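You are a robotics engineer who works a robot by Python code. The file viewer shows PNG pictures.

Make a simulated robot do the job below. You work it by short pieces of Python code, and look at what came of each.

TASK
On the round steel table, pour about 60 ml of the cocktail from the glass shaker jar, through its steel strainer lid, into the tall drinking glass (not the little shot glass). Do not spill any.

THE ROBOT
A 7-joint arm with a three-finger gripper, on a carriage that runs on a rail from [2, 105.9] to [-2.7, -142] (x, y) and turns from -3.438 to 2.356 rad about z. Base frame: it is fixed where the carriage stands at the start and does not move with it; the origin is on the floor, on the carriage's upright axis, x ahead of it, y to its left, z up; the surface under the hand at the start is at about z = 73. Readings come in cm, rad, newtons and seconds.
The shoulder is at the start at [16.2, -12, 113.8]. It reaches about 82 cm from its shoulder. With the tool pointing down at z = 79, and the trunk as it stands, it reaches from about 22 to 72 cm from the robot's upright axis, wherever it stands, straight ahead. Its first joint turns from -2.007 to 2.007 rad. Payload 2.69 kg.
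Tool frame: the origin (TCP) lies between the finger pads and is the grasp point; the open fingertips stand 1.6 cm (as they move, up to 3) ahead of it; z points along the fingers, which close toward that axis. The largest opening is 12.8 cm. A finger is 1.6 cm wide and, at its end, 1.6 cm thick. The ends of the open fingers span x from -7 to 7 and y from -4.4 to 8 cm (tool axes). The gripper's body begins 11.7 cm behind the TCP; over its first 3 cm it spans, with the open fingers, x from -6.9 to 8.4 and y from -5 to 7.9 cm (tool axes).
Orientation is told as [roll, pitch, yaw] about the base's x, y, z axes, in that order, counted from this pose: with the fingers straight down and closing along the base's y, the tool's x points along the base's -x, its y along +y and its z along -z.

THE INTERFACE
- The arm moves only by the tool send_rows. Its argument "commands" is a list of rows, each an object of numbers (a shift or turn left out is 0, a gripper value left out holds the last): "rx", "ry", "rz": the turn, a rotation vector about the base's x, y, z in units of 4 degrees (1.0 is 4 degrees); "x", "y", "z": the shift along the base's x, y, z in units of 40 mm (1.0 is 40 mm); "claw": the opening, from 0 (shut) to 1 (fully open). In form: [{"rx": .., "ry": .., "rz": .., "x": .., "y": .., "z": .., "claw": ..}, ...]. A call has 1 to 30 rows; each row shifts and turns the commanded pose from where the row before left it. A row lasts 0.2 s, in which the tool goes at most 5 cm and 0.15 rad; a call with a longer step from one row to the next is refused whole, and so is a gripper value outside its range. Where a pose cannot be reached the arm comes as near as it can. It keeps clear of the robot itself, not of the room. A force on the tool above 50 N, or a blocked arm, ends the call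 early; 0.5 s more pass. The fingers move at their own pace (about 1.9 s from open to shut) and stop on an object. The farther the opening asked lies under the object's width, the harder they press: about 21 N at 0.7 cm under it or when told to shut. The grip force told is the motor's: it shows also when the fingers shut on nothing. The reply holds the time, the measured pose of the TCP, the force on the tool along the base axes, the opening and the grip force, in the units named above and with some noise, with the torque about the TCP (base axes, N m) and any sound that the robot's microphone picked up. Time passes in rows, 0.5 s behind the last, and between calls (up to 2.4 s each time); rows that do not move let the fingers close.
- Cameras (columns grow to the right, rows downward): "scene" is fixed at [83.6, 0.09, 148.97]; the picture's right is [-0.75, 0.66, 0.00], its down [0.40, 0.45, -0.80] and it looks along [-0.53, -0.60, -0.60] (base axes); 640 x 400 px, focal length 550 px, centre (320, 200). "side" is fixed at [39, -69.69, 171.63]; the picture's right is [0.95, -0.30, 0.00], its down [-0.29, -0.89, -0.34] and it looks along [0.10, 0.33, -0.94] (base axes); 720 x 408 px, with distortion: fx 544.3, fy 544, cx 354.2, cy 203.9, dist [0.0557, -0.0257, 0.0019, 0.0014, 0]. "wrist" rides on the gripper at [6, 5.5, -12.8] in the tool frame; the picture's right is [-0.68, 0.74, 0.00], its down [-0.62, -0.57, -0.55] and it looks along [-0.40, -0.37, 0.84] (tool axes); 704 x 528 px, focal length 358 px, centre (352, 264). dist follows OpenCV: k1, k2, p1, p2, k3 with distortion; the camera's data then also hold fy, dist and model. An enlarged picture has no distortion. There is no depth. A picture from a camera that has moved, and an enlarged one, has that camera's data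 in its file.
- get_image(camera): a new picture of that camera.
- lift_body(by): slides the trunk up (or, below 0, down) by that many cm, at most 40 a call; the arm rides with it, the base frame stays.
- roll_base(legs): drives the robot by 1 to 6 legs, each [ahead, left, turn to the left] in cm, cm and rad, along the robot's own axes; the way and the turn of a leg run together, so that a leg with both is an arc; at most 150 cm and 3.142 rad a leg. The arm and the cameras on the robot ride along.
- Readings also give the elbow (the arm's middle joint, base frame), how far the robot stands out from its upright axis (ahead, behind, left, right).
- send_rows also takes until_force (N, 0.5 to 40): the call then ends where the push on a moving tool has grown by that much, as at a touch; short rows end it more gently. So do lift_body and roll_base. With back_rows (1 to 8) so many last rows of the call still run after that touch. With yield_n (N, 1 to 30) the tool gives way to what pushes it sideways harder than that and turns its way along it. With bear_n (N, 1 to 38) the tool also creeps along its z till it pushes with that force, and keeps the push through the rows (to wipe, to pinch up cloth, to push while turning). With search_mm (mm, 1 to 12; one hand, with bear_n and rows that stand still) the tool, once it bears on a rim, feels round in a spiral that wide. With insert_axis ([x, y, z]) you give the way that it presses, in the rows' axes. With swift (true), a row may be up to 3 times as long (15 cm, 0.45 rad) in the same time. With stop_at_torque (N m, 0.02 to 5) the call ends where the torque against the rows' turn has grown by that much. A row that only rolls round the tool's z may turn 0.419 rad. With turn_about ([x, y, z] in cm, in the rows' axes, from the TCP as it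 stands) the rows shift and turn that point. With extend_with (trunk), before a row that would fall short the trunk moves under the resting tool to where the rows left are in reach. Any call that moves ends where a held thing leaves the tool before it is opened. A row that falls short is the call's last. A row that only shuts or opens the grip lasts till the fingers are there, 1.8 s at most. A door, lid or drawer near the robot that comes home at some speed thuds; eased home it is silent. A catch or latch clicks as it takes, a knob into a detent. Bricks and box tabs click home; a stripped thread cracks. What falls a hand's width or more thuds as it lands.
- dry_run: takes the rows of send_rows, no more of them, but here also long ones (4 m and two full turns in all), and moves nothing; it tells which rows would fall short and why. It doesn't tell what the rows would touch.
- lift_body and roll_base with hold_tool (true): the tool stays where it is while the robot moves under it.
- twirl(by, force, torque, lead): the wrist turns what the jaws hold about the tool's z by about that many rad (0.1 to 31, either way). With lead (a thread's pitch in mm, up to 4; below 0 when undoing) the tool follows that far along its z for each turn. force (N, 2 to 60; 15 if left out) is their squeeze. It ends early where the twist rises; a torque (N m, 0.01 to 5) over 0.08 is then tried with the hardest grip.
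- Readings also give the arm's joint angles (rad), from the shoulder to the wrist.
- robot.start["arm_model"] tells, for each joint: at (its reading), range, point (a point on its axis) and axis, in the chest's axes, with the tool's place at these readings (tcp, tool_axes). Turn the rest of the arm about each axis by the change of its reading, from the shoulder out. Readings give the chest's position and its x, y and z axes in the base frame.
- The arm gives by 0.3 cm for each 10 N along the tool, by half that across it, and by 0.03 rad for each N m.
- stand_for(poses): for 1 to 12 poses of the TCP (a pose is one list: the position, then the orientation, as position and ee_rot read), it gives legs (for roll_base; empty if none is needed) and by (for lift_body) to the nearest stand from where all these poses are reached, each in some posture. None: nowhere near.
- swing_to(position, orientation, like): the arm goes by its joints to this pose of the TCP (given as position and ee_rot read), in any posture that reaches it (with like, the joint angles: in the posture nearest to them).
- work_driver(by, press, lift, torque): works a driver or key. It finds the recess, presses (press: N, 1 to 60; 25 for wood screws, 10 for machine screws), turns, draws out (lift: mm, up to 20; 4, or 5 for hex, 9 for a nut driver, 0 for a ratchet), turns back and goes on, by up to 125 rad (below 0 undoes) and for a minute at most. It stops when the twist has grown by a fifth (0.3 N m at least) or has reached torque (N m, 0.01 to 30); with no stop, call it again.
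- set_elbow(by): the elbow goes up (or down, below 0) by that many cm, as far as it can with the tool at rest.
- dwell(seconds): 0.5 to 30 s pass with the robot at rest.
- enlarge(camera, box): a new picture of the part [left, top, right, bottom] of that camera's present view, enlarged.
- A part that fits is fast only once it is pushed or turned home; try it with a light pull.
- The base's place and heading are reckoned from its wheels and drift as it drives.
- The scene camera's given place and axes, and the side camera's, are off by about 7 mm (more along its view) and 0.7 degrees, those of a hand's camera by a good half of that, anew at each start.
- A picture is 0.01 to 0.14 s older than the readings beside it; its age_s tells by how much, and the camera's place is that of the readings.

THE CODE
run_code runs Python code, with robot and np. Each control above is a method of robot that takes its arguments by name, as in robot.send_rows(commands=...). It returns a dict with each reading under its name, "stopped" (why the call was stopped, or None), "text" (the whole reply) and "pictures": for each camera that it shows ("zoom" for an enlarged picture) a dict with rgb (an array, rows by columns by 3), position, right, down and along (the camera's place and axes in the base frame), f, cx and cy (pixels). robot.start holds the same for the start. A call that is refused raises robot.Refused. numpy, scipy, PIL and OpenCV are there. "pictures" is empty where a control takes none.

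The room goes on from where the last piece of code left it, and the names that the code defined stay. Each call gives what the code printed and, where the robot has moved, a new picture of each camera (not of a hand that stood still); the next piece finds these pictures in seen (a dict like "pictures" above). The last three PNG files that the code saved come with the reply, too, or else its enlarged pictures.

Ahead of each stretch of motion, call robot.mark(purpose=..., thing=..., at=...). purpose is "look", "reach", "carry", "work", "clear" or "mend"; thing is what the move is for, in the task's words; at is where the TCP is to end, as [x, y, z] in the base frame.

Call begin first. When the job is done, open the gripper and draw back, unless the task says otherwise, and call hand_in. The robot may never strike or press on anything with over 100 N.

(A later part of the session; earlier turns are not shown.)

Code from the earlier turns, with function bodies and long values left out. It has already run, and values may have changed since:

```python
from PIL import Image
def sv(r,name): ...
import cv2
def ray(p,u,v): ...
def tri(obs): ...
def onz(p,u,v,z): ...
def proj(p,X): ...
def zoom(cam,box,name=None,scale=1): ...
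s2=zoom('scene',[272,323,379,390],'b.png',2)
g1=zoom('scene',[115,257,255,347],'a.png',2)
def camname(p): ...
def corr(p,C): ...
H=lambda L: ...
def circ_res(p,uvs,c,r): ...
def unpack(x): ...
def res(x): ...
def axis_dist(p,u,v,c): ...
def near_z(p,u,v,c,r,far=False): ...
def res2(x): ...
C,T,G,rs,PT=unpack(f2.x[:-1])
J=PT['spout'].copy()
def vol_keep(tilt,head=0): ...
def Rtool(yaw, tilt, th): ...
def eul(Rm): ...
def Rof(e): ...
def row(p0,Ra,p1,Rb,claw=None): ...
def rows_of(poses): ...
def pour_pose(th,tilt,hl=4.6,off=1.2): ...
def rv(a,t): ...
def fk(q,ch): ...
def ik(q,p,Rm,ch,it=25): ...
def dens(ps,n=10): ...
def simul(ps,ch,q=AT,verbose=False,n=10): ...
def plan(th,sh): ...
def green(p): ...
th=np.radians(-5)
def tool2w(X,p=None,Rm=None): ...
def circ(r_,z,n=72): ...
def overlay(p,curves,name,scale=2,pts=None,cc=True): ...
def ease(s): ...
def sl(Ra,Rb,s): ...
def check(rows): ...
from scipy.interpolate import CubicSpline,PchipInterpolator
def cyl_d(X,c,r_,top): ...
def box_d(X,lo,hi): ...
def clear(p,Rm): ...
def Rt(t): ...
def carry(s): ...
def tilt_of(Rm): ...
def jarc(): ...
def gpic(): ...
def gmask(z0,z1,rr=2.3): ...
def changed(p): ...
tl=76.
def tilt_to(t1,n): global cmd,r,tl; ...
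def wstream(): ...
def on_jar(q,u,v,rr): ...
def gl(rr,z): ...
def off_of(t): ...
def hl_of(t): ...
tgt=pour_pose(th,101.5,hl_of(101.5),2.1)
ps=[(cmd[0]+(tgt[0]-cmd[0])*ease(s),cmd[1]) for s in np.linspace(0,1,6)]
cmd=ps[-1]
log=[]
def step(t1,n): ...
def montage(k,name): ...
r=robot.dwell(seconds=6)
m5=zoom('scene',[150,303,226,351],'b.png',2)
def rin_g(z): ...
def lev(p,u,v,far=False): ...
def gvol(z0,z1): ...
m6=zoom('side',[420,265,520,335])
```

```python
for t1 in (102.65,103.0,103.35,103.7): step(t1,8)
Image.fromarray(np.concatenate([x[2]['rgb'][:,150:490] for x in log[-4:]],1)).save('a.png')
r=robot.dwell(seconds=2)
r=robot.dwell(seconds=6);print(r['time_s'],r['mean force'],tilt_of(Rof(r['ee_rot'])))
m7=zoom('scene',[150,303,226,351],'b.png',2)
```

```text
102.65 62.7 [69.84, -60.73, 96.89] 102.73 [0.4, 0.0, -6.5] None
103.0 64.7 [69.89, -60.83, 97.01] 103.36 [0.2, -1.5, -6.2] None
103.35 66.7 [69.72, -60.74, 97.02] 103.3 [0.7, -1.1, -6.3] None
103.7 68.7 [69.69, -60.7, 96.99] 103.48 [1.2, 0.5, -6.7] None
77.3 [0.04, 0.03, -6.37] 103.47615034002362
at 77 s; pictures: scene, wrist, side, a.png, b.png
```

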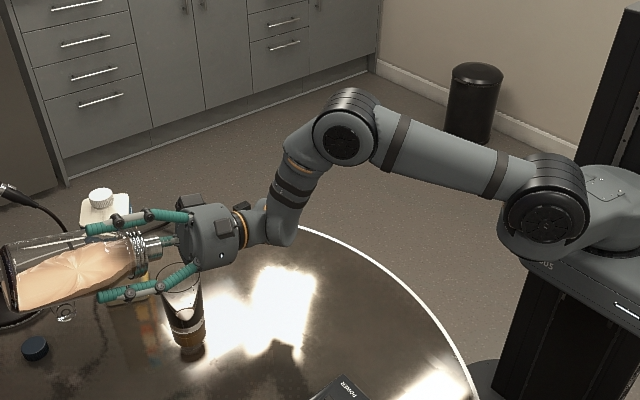

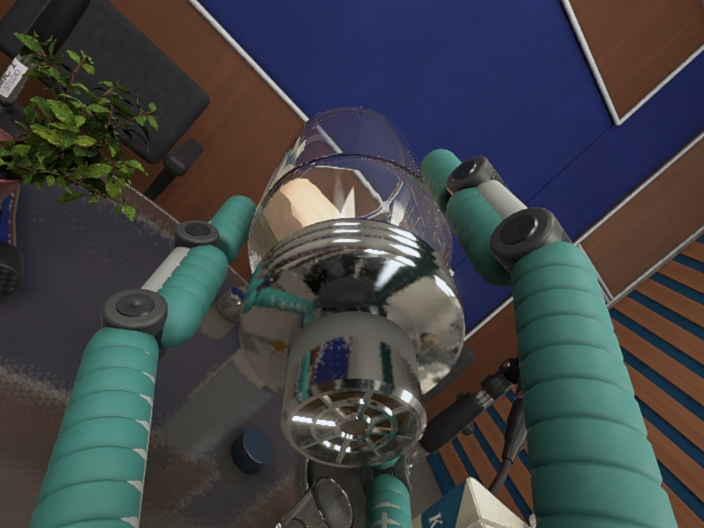

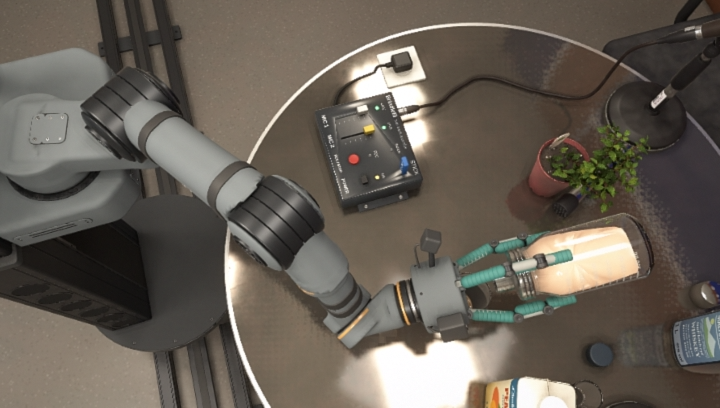

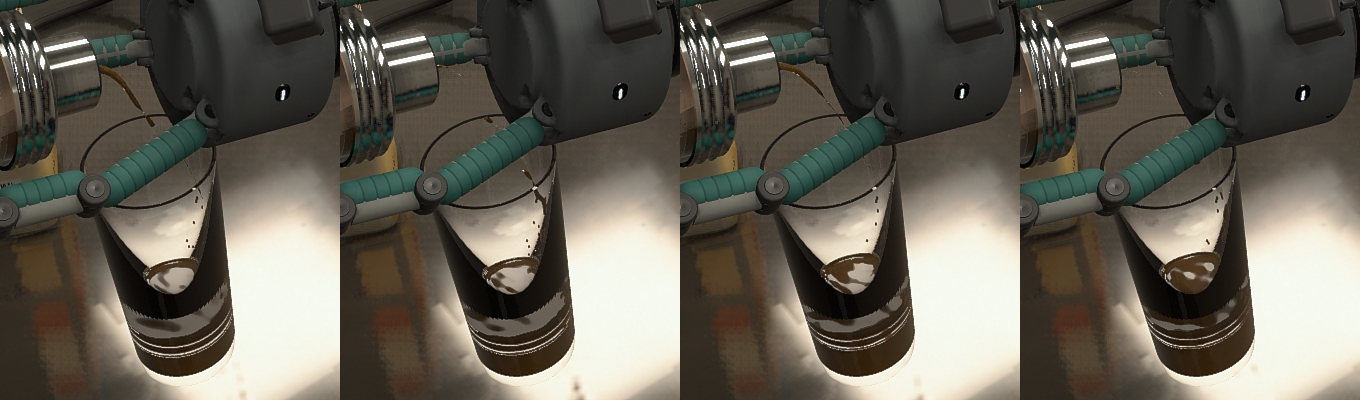

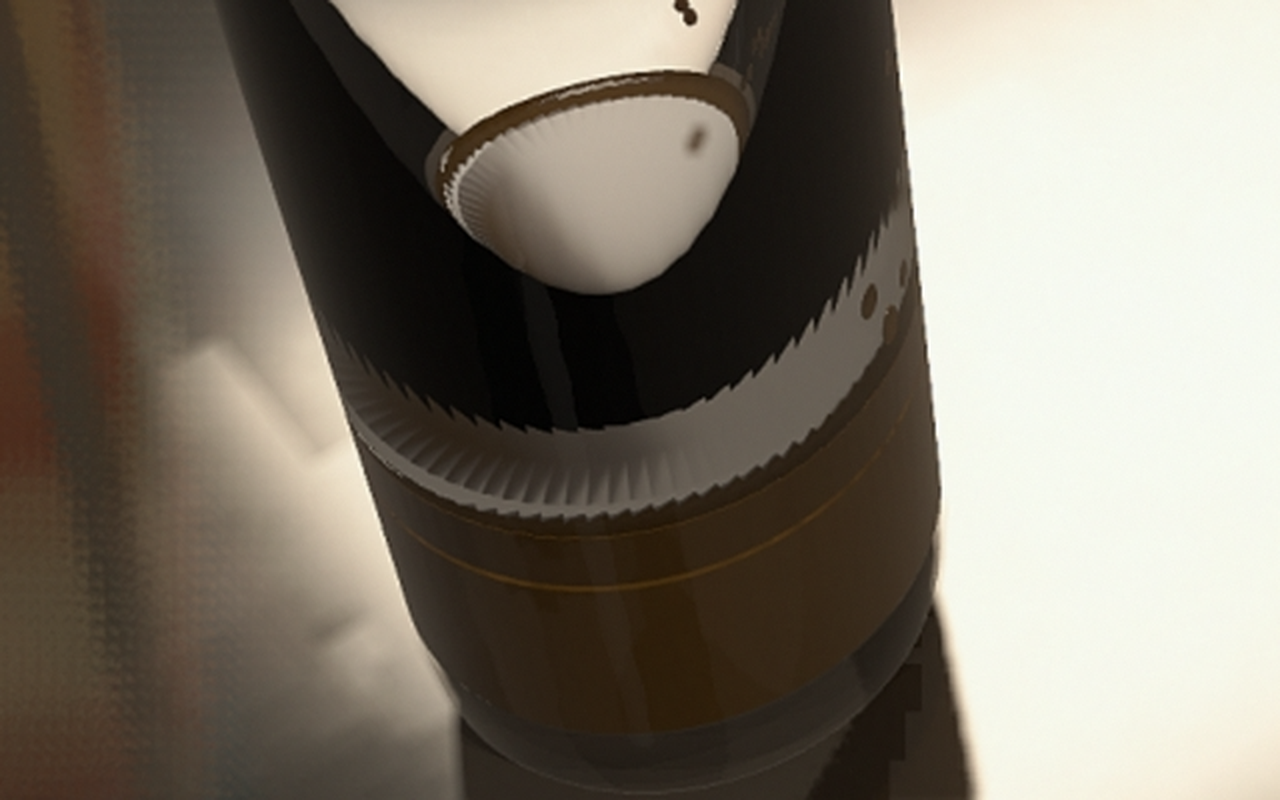

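```python
print(lev(m7,615,590),gvol(74.15,lev(m7,615,590)))
for t1 in (103.9,104.05,104.2,104.35):
    step(t1,6)
    if tilt_of(Rof(r['ee_rot']))>103.85: break
r=robot.dwell(seconds=2)
r=robot.dwell(seconds=6);print(r['time_s'],r['mean force'],tilt_of(Rof(r['ee_rot'])))
m8=zoom('scene',[150,303,226,351],'b.png',2)
```

```text
76.54 48.88250604419155
103.9 78.9 [70.03, -60.69, 97.3] 103.71 [0.0, -0.2, -6.4] None
104.05 80.7 [70.07, -60.69, 97.29] 103.71 [0.0, 0.2, -6.2] None
104.2 82.3 [70.03, -60.67, 97.33] 104.56 [0.9, 0.2, -6.6] None
90.6 [-0.05, -0.01, -6.16] 104.50749441901293
at 91 s; pictures: scene, wrist, side, b.png
```

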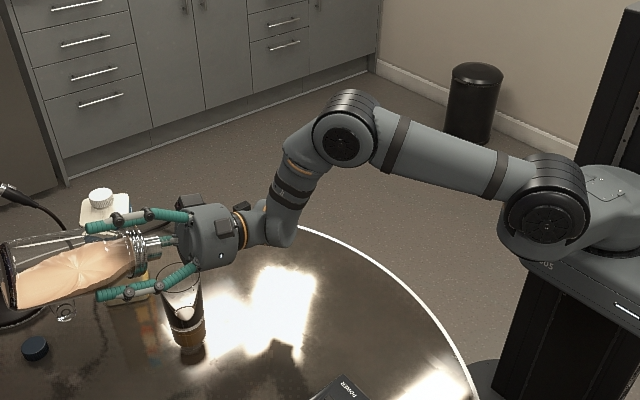

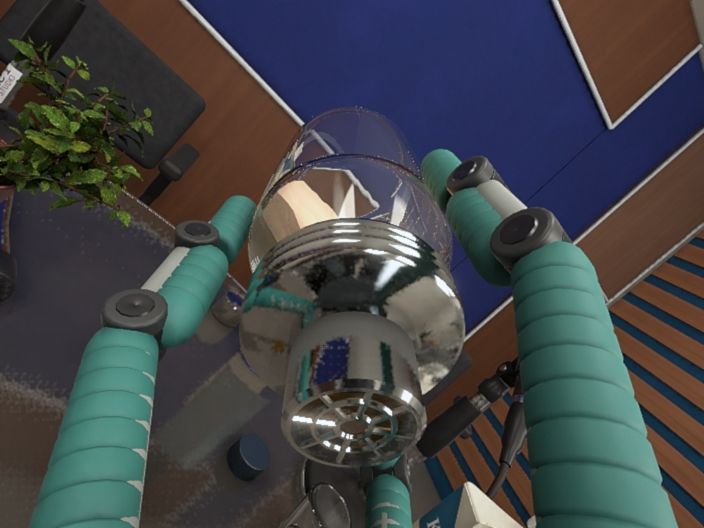

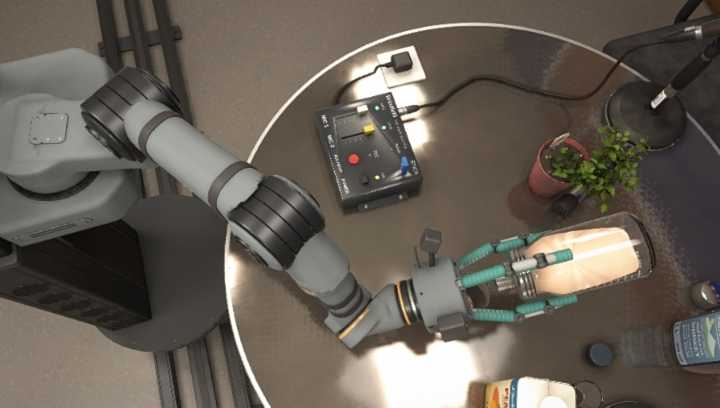

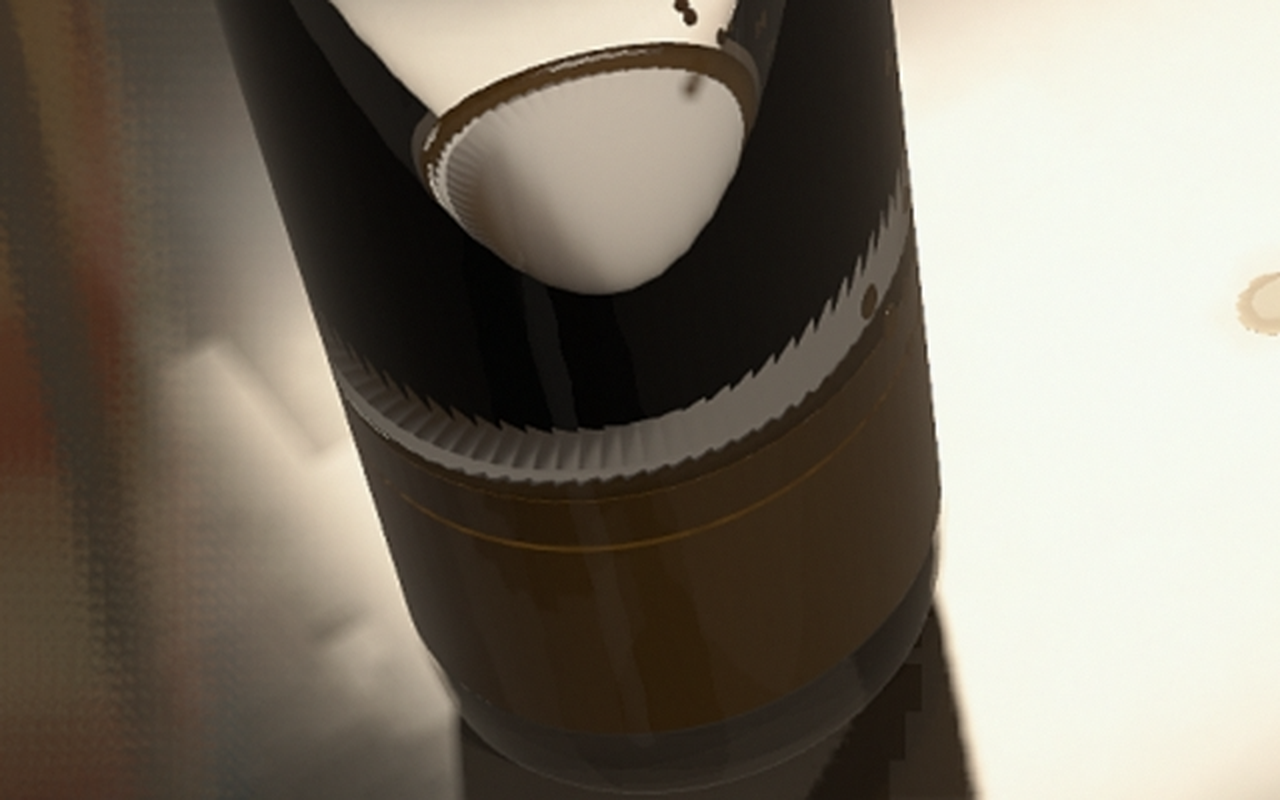

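```python
print(lev(m8,605,549),gvol(74.15,lev(m8,605,549)))
montage(2,'a.png')
m9=zoom('scene',[160,280,290,361],'b.png',2)
m10=zoom('side',[350,255,510,346],'c.png',2)
```

```text
77.21 63.44664657093852
at 91 s; pictures: a.png, b.png, c.png
```

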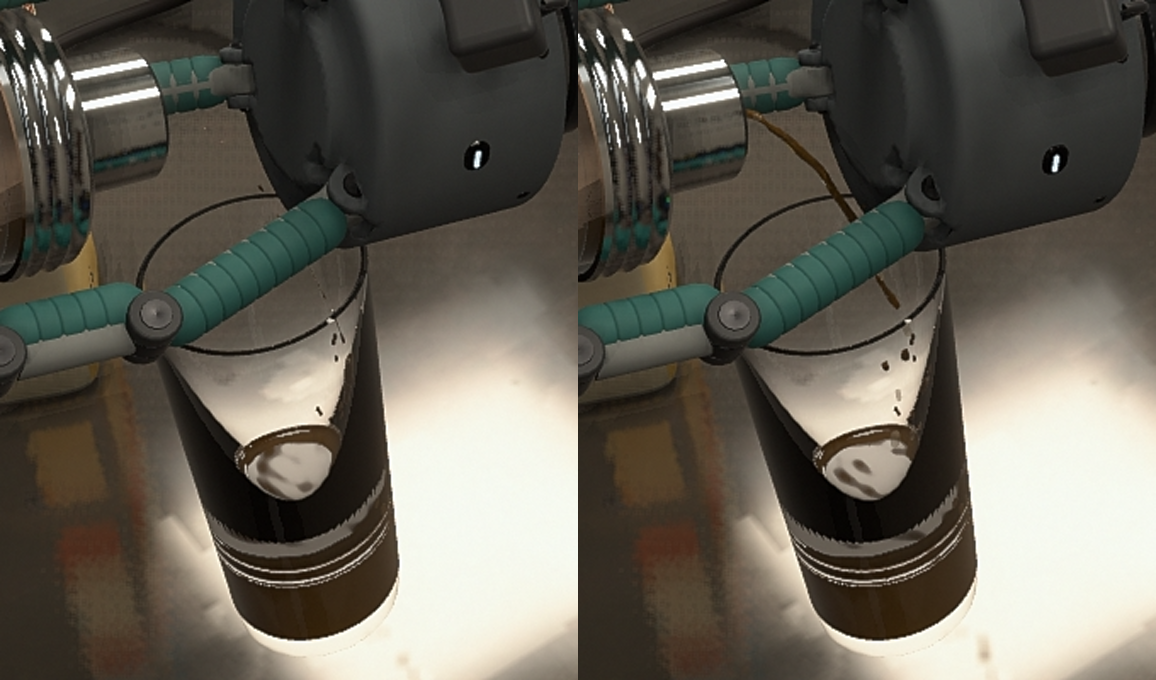

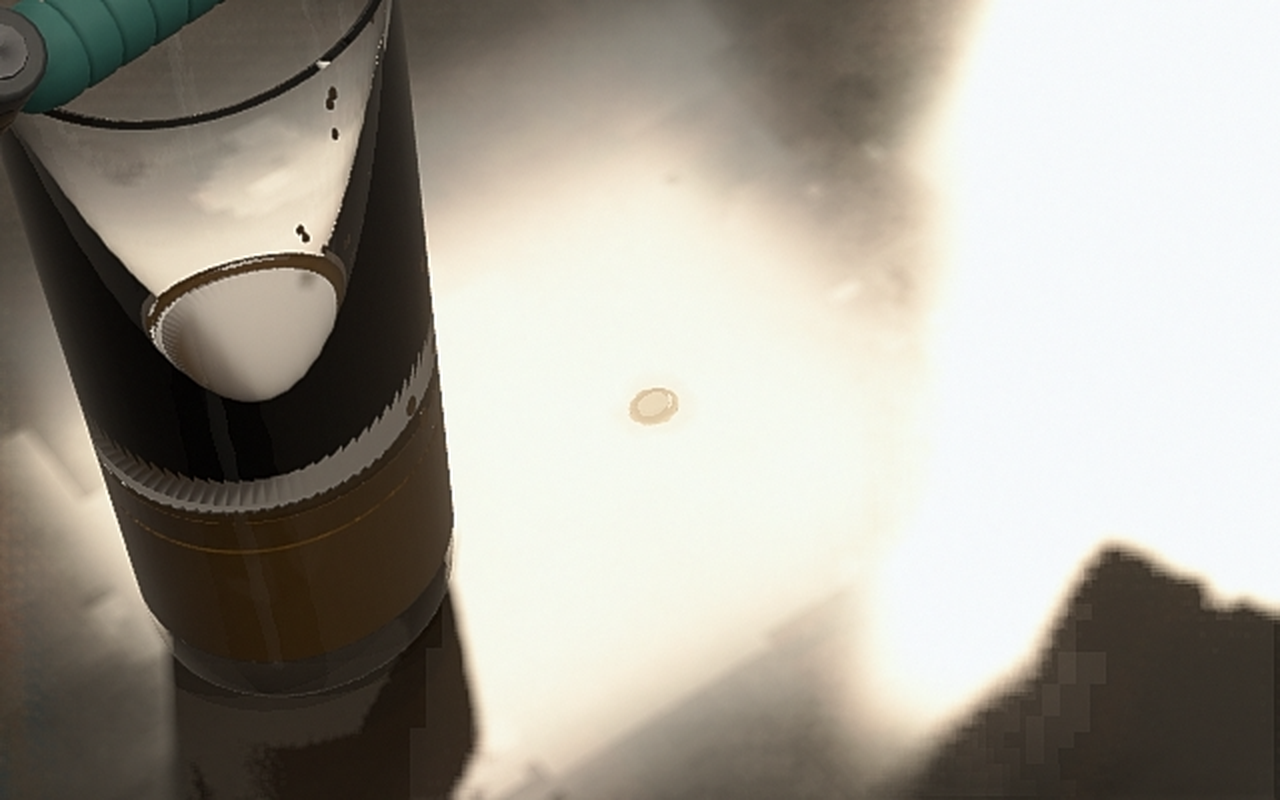

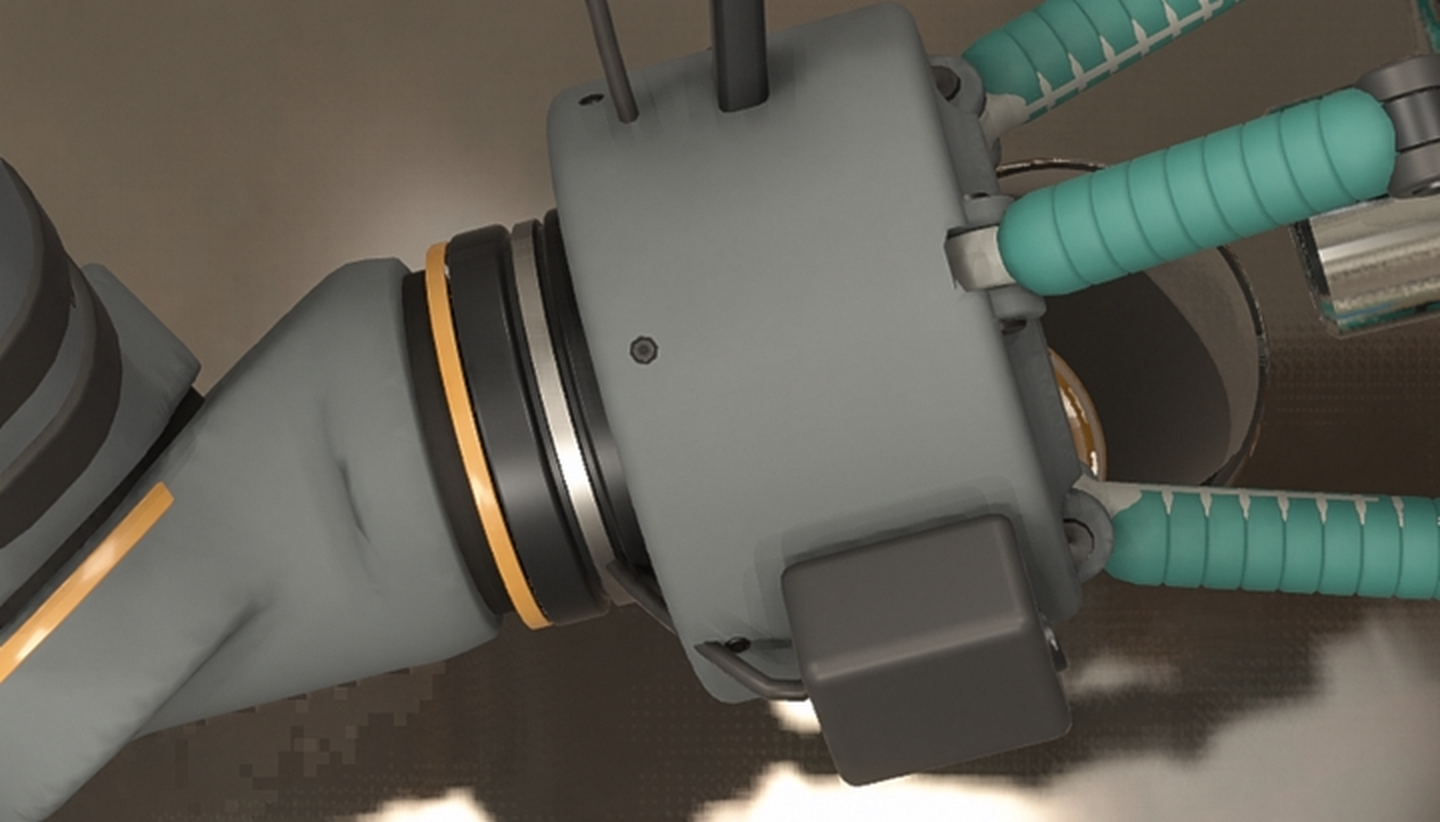

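```python
pd=np.array([46.3,-41.8,85.5])
kn=np.array([0,.13,.27,.50,.72,.88,1.])
KW=np.array([np.r_[cmd[0],tl],np.r_[pour_pose(th,91,6.2,1.9)[0],91],np.r_[pour_pose(th,77,6.9,1.5)[0]+[0,.6,0],77],[61.5,-50.8,97.3,54],[52,-45.3,96,24],[46.7,-42.3,91,2.5],np.r_[pd+[0,0,1.2],0]])
spl=PchipInterpolator(kn,KW)
N=30;ss=0.3*np.linspace(0,1,N+1)+0.7*ease(np.linspace(0,1,N+1))
ps=[carry(s) for s in ss];ps[0]=cmd
cl=np.array([clear(*p_) for p_ in ps]);print(cl[:,0],cl.min(0))
rows=rows_of(ps);print(check(rows));dr=robot.dry_run(commands=rows)['text'];print(dr)
assert cl[:,0].min()>.7 and cl[:,2].min()>2.5 and 'every row' in dr
robot.mark(purpose='carry',thing='glass shaker jar',at=[float(v) for v in pd])
r=robot.send_rows(commands=rows);print(r['text']);cmd=ps[-1]
```

```text
[ 0.99  1.12  1.32  1.57  1.92  2.33  2.73  3.09  3.46  3.95  4.14  4.21
  4.09  3.72  4.21  4.51  4.09  3.92  4.34  5.3   6.73  8.6  10.76 12.7
 13.96 14.3  14.51 14.66 14.75 14.79 14.8 ] [0.99 0.41 4.07 5.91]
(30, np.float64(3.12), np.float64(6.37))
every row is in reach
time_s: 97.6
position: [46.51, -41.9, 86.74]
ee_rot: [0.004, -0.001, -1.663]
wrist_force: [0.6, 0.2, -6.3]
moment: [-0.01, 0.03, 0.01]
finger_gap: 8.93
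finger_force: 20.7
joint angles: [0.079, 0.576, 0.361, 2.037, -0.225, 0.862, 0.777]
elbow: [31.57, -30.64, 129.26]
joints allow a turn about the tool's z of: [2.443, -4.189]
trunk travel left (down, up): [-65.5, 33.5]
robot x, y, heading: [-0.6, -20.76, -0.006]
stands out: [55.4, 21.9, 148.2, 142.1]
chest position: [-0.32, -21.11, 103.9]
chest axes: [[1.0, -0.0034, -0.0005], [0.0034, 1.0, 0.0003], [0.0005, -0.0003, 1.0]]
at 98 s; pictures: scene, wrist, side
```

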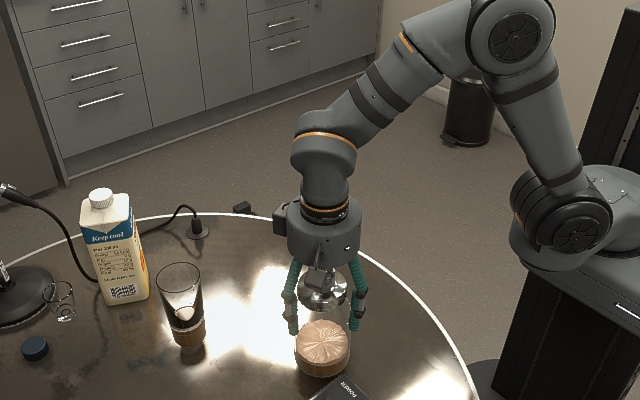

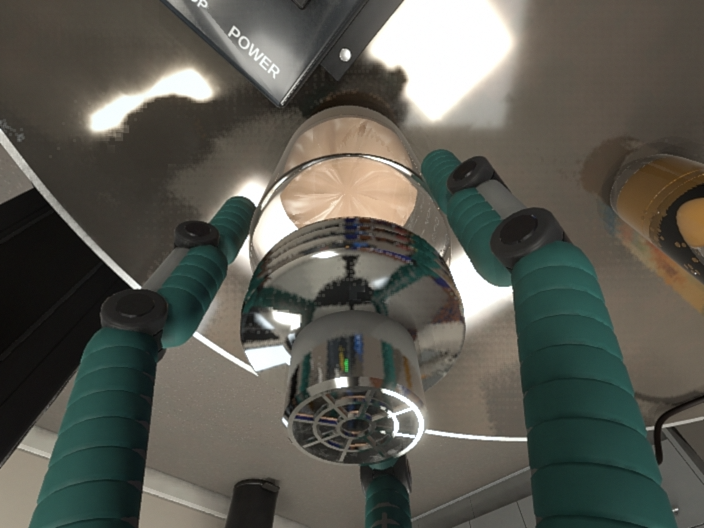

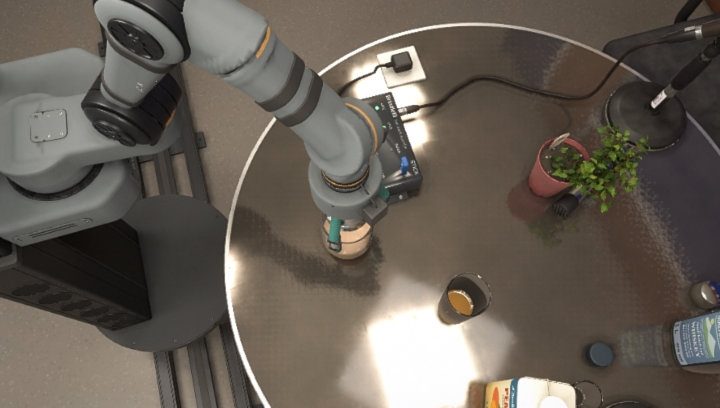

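```python
r=robot.send_rows(commands=[dict(z=-0.1)]*2+[dict(z=-0.06)]*4,until_force=4);print(r['text'])
```

```text
time_s: 99.3
position: [46.75, -41.99, 85.56]
ee_rot: [0.005, -0.001, -1.663]
wrist_force: [-0.5, -0.3, -5.3]
moment: [-0.03, -0.07, 0.02]
finger_gap: 8.93
finger_force: 20.8
joint angles: [0.073, 0.583, 0.391, 2.047, -0.209, 0.812, 0.789]
elbow: [32.4, -30.96, 129.29]
joints allow a turn about the tool's z of: [2.269, -4.189]
trunk travel left (down, up): [-65.6, 33.4]
robot x, y, heading: [-0.6, -20.76, -0.006]
stands out: [55.5, 21.9, 148.2, 142.1]
chest position: [-0.34, -21.1, 103.89]
chest axes: [[1.0, -0.0034, -0.0003], [0.0034, 1.0, 0.0001], [0.0003, -0.0001, 1.0]]
stopped in row 6: the force on the tool changed by as much as was asked; the commanded pose now lies on the row's line, as far along as the tool got
at 99 s; pictures: scene, wrist, side
```

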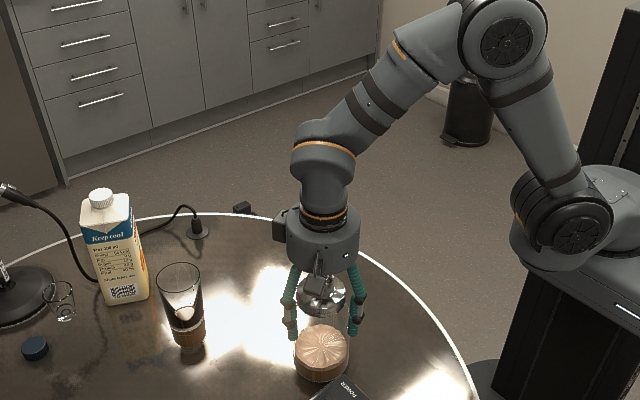

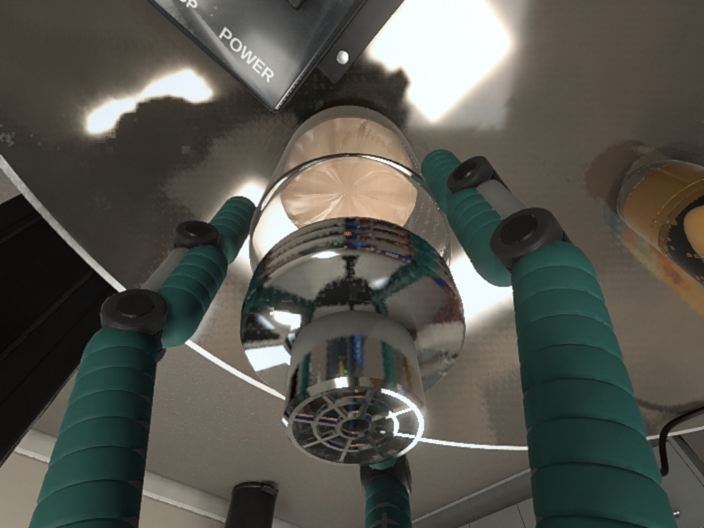

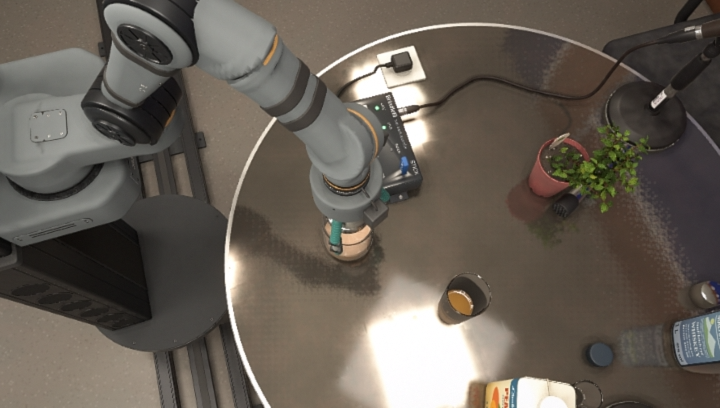

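```python
robot.mark(purpose='clear',thing='glass shaker jar',at=[39.7,-42.0,107.4])
r=robot.send_rows(commands=[dict(z=-0.04),dict(claw=1.0),dict(claw=1.0),dict(claw=1.0),dict(claw=1.0)]);print(r['position'],r['finger_gap'],r['wrist_force'],r['stopped'])
if r['finger_gap']>12 and r['stopped'] is None:
    s=ease(np.linspace(0,1,13));zz=22*s;xx=-7*np.clip((zz-12)/10,0,1)**1.5
    r=robot.send_rows(commands=[dict(x=float(a/4),z=float(b/4)) for a,b in zip(np.diff(xx),np.diff(zz))]);print(r['text'])
e1=zoom('scene',[272,323,379,390],'a.png',2)
e2=zoom('scene',[120,255,290,361],'b.png',2)
e3=zoom('side',[290,170,540,340],'c.png',2)
```

```text
[46.71, -41.82, 85.28] 12.77 [0.3, -0.1, 0.3] None
time_s: 103.8
position: [39.47, -41.88, 107.57]
ee_rot: [0.005, -0.002, -1.661]
wrist_force: [-0.1, -0.1, -0.3]
moment: [-0.01, 0.02, -0.02]
finger_gap: 12.77
finger_force: 0.1
joint angles: [0.269, 0.452, -0.072, 1.674, -0.588, 1.859, 0.346]
elbow: [22.06, -26.2, 132.67]
joints allow a turn about the tool's z of: [2.793, -3.665]
trunk travel left (down, up): [-65.6, 33.4]
robot x, y, heading: [-0.6, -20.76, -0.006]
stands out: [48.8, 21.9, 148.2, 142.1]
chest position: [-0.46, -21.18, 103.78]
chest axes: [[1.0, -0.0033, 0.0], [0.0033, 1.0, 0.0001], [0.0, -0.0001, 1.0]]
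at 104 s; pictures: scene, wrist, side, a.png, b.png, c.png
```

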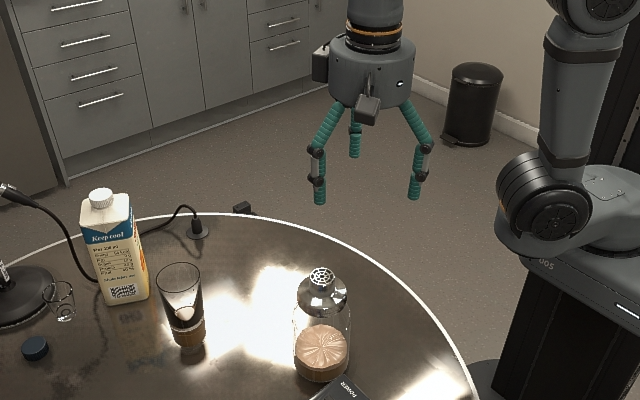

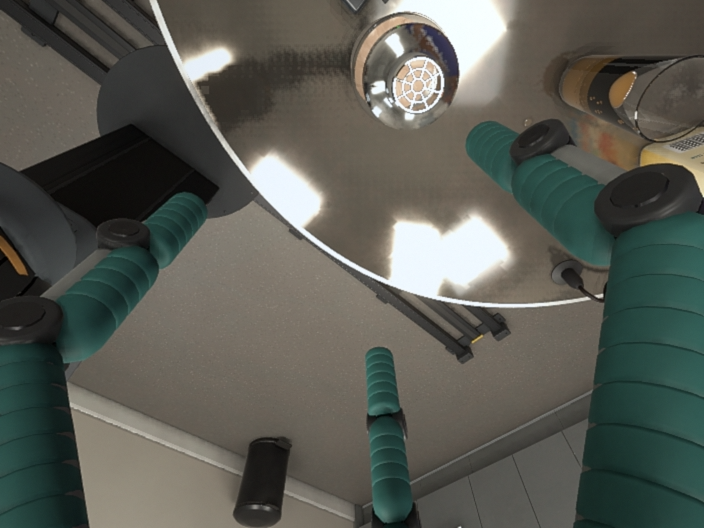

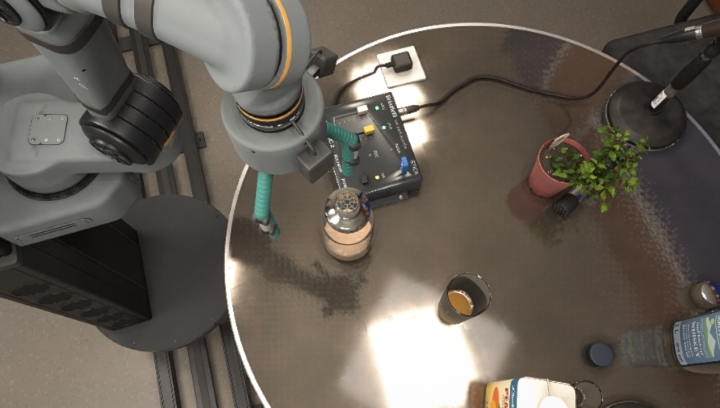

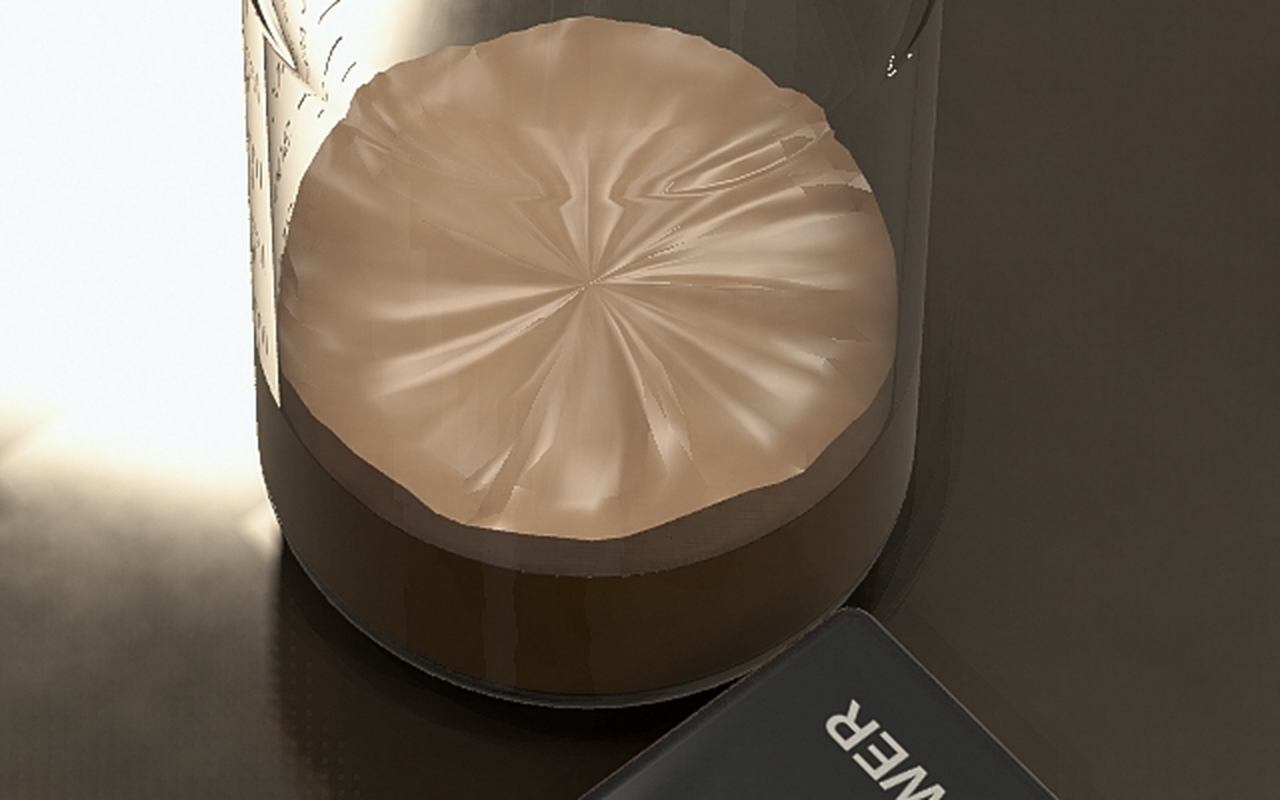

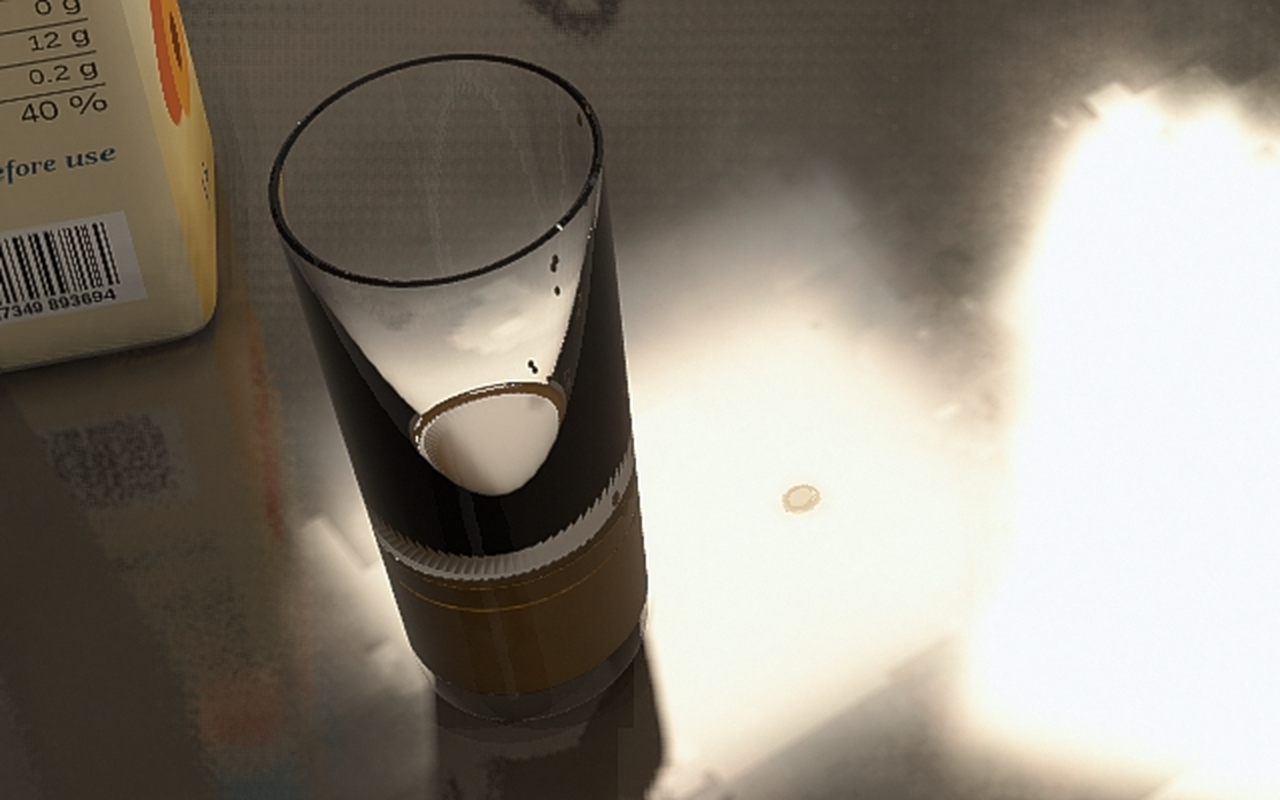

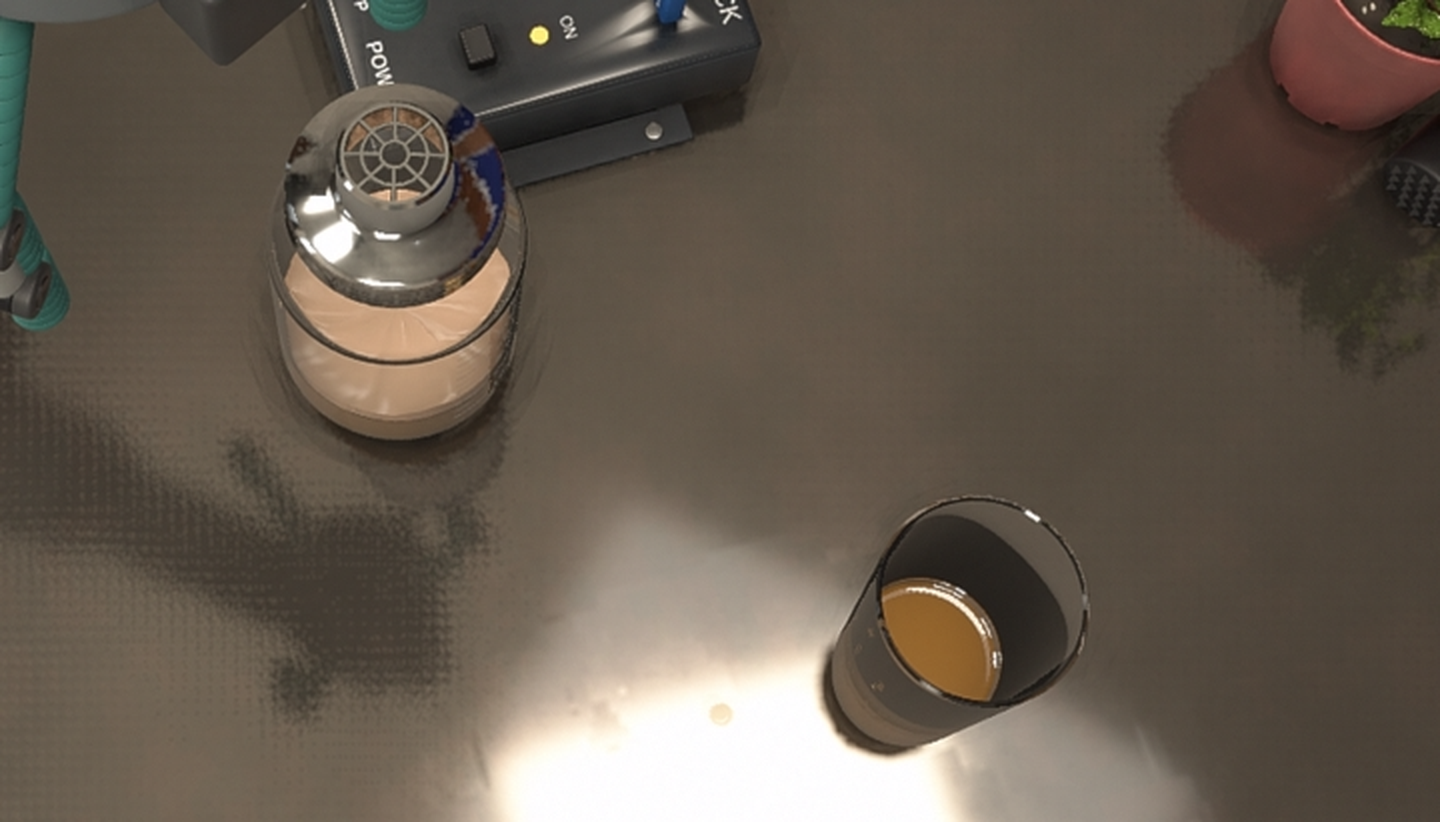

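```python
J2=onz(corr(e3,C),394/2,152/2,J[2]);print(J2,J)
a=near_z(s2,630/2,536/2,J,4.25)-near_z(s2,630/2,721/2,J,4.25);b=near_z(e1,590/2,577/2,J2,4.25)-near_z(e1,590/2,708/2,J2,4.25)
print(a,b,(a-b)*np.pi*4.25**2,'glass',gvol(74.15,lev(e2,490,610)))
```

```text
[ 46.75 -41.77  92.99] [ 46.48 -41.37  92.99]
4.02000000000001 2.8599999999999994 65.82422007434076 glass 63.887309379200566
at 104 s; pictures: none, as the robot has not moved
```

Request:
hand_in()

```text
Handed in.
```

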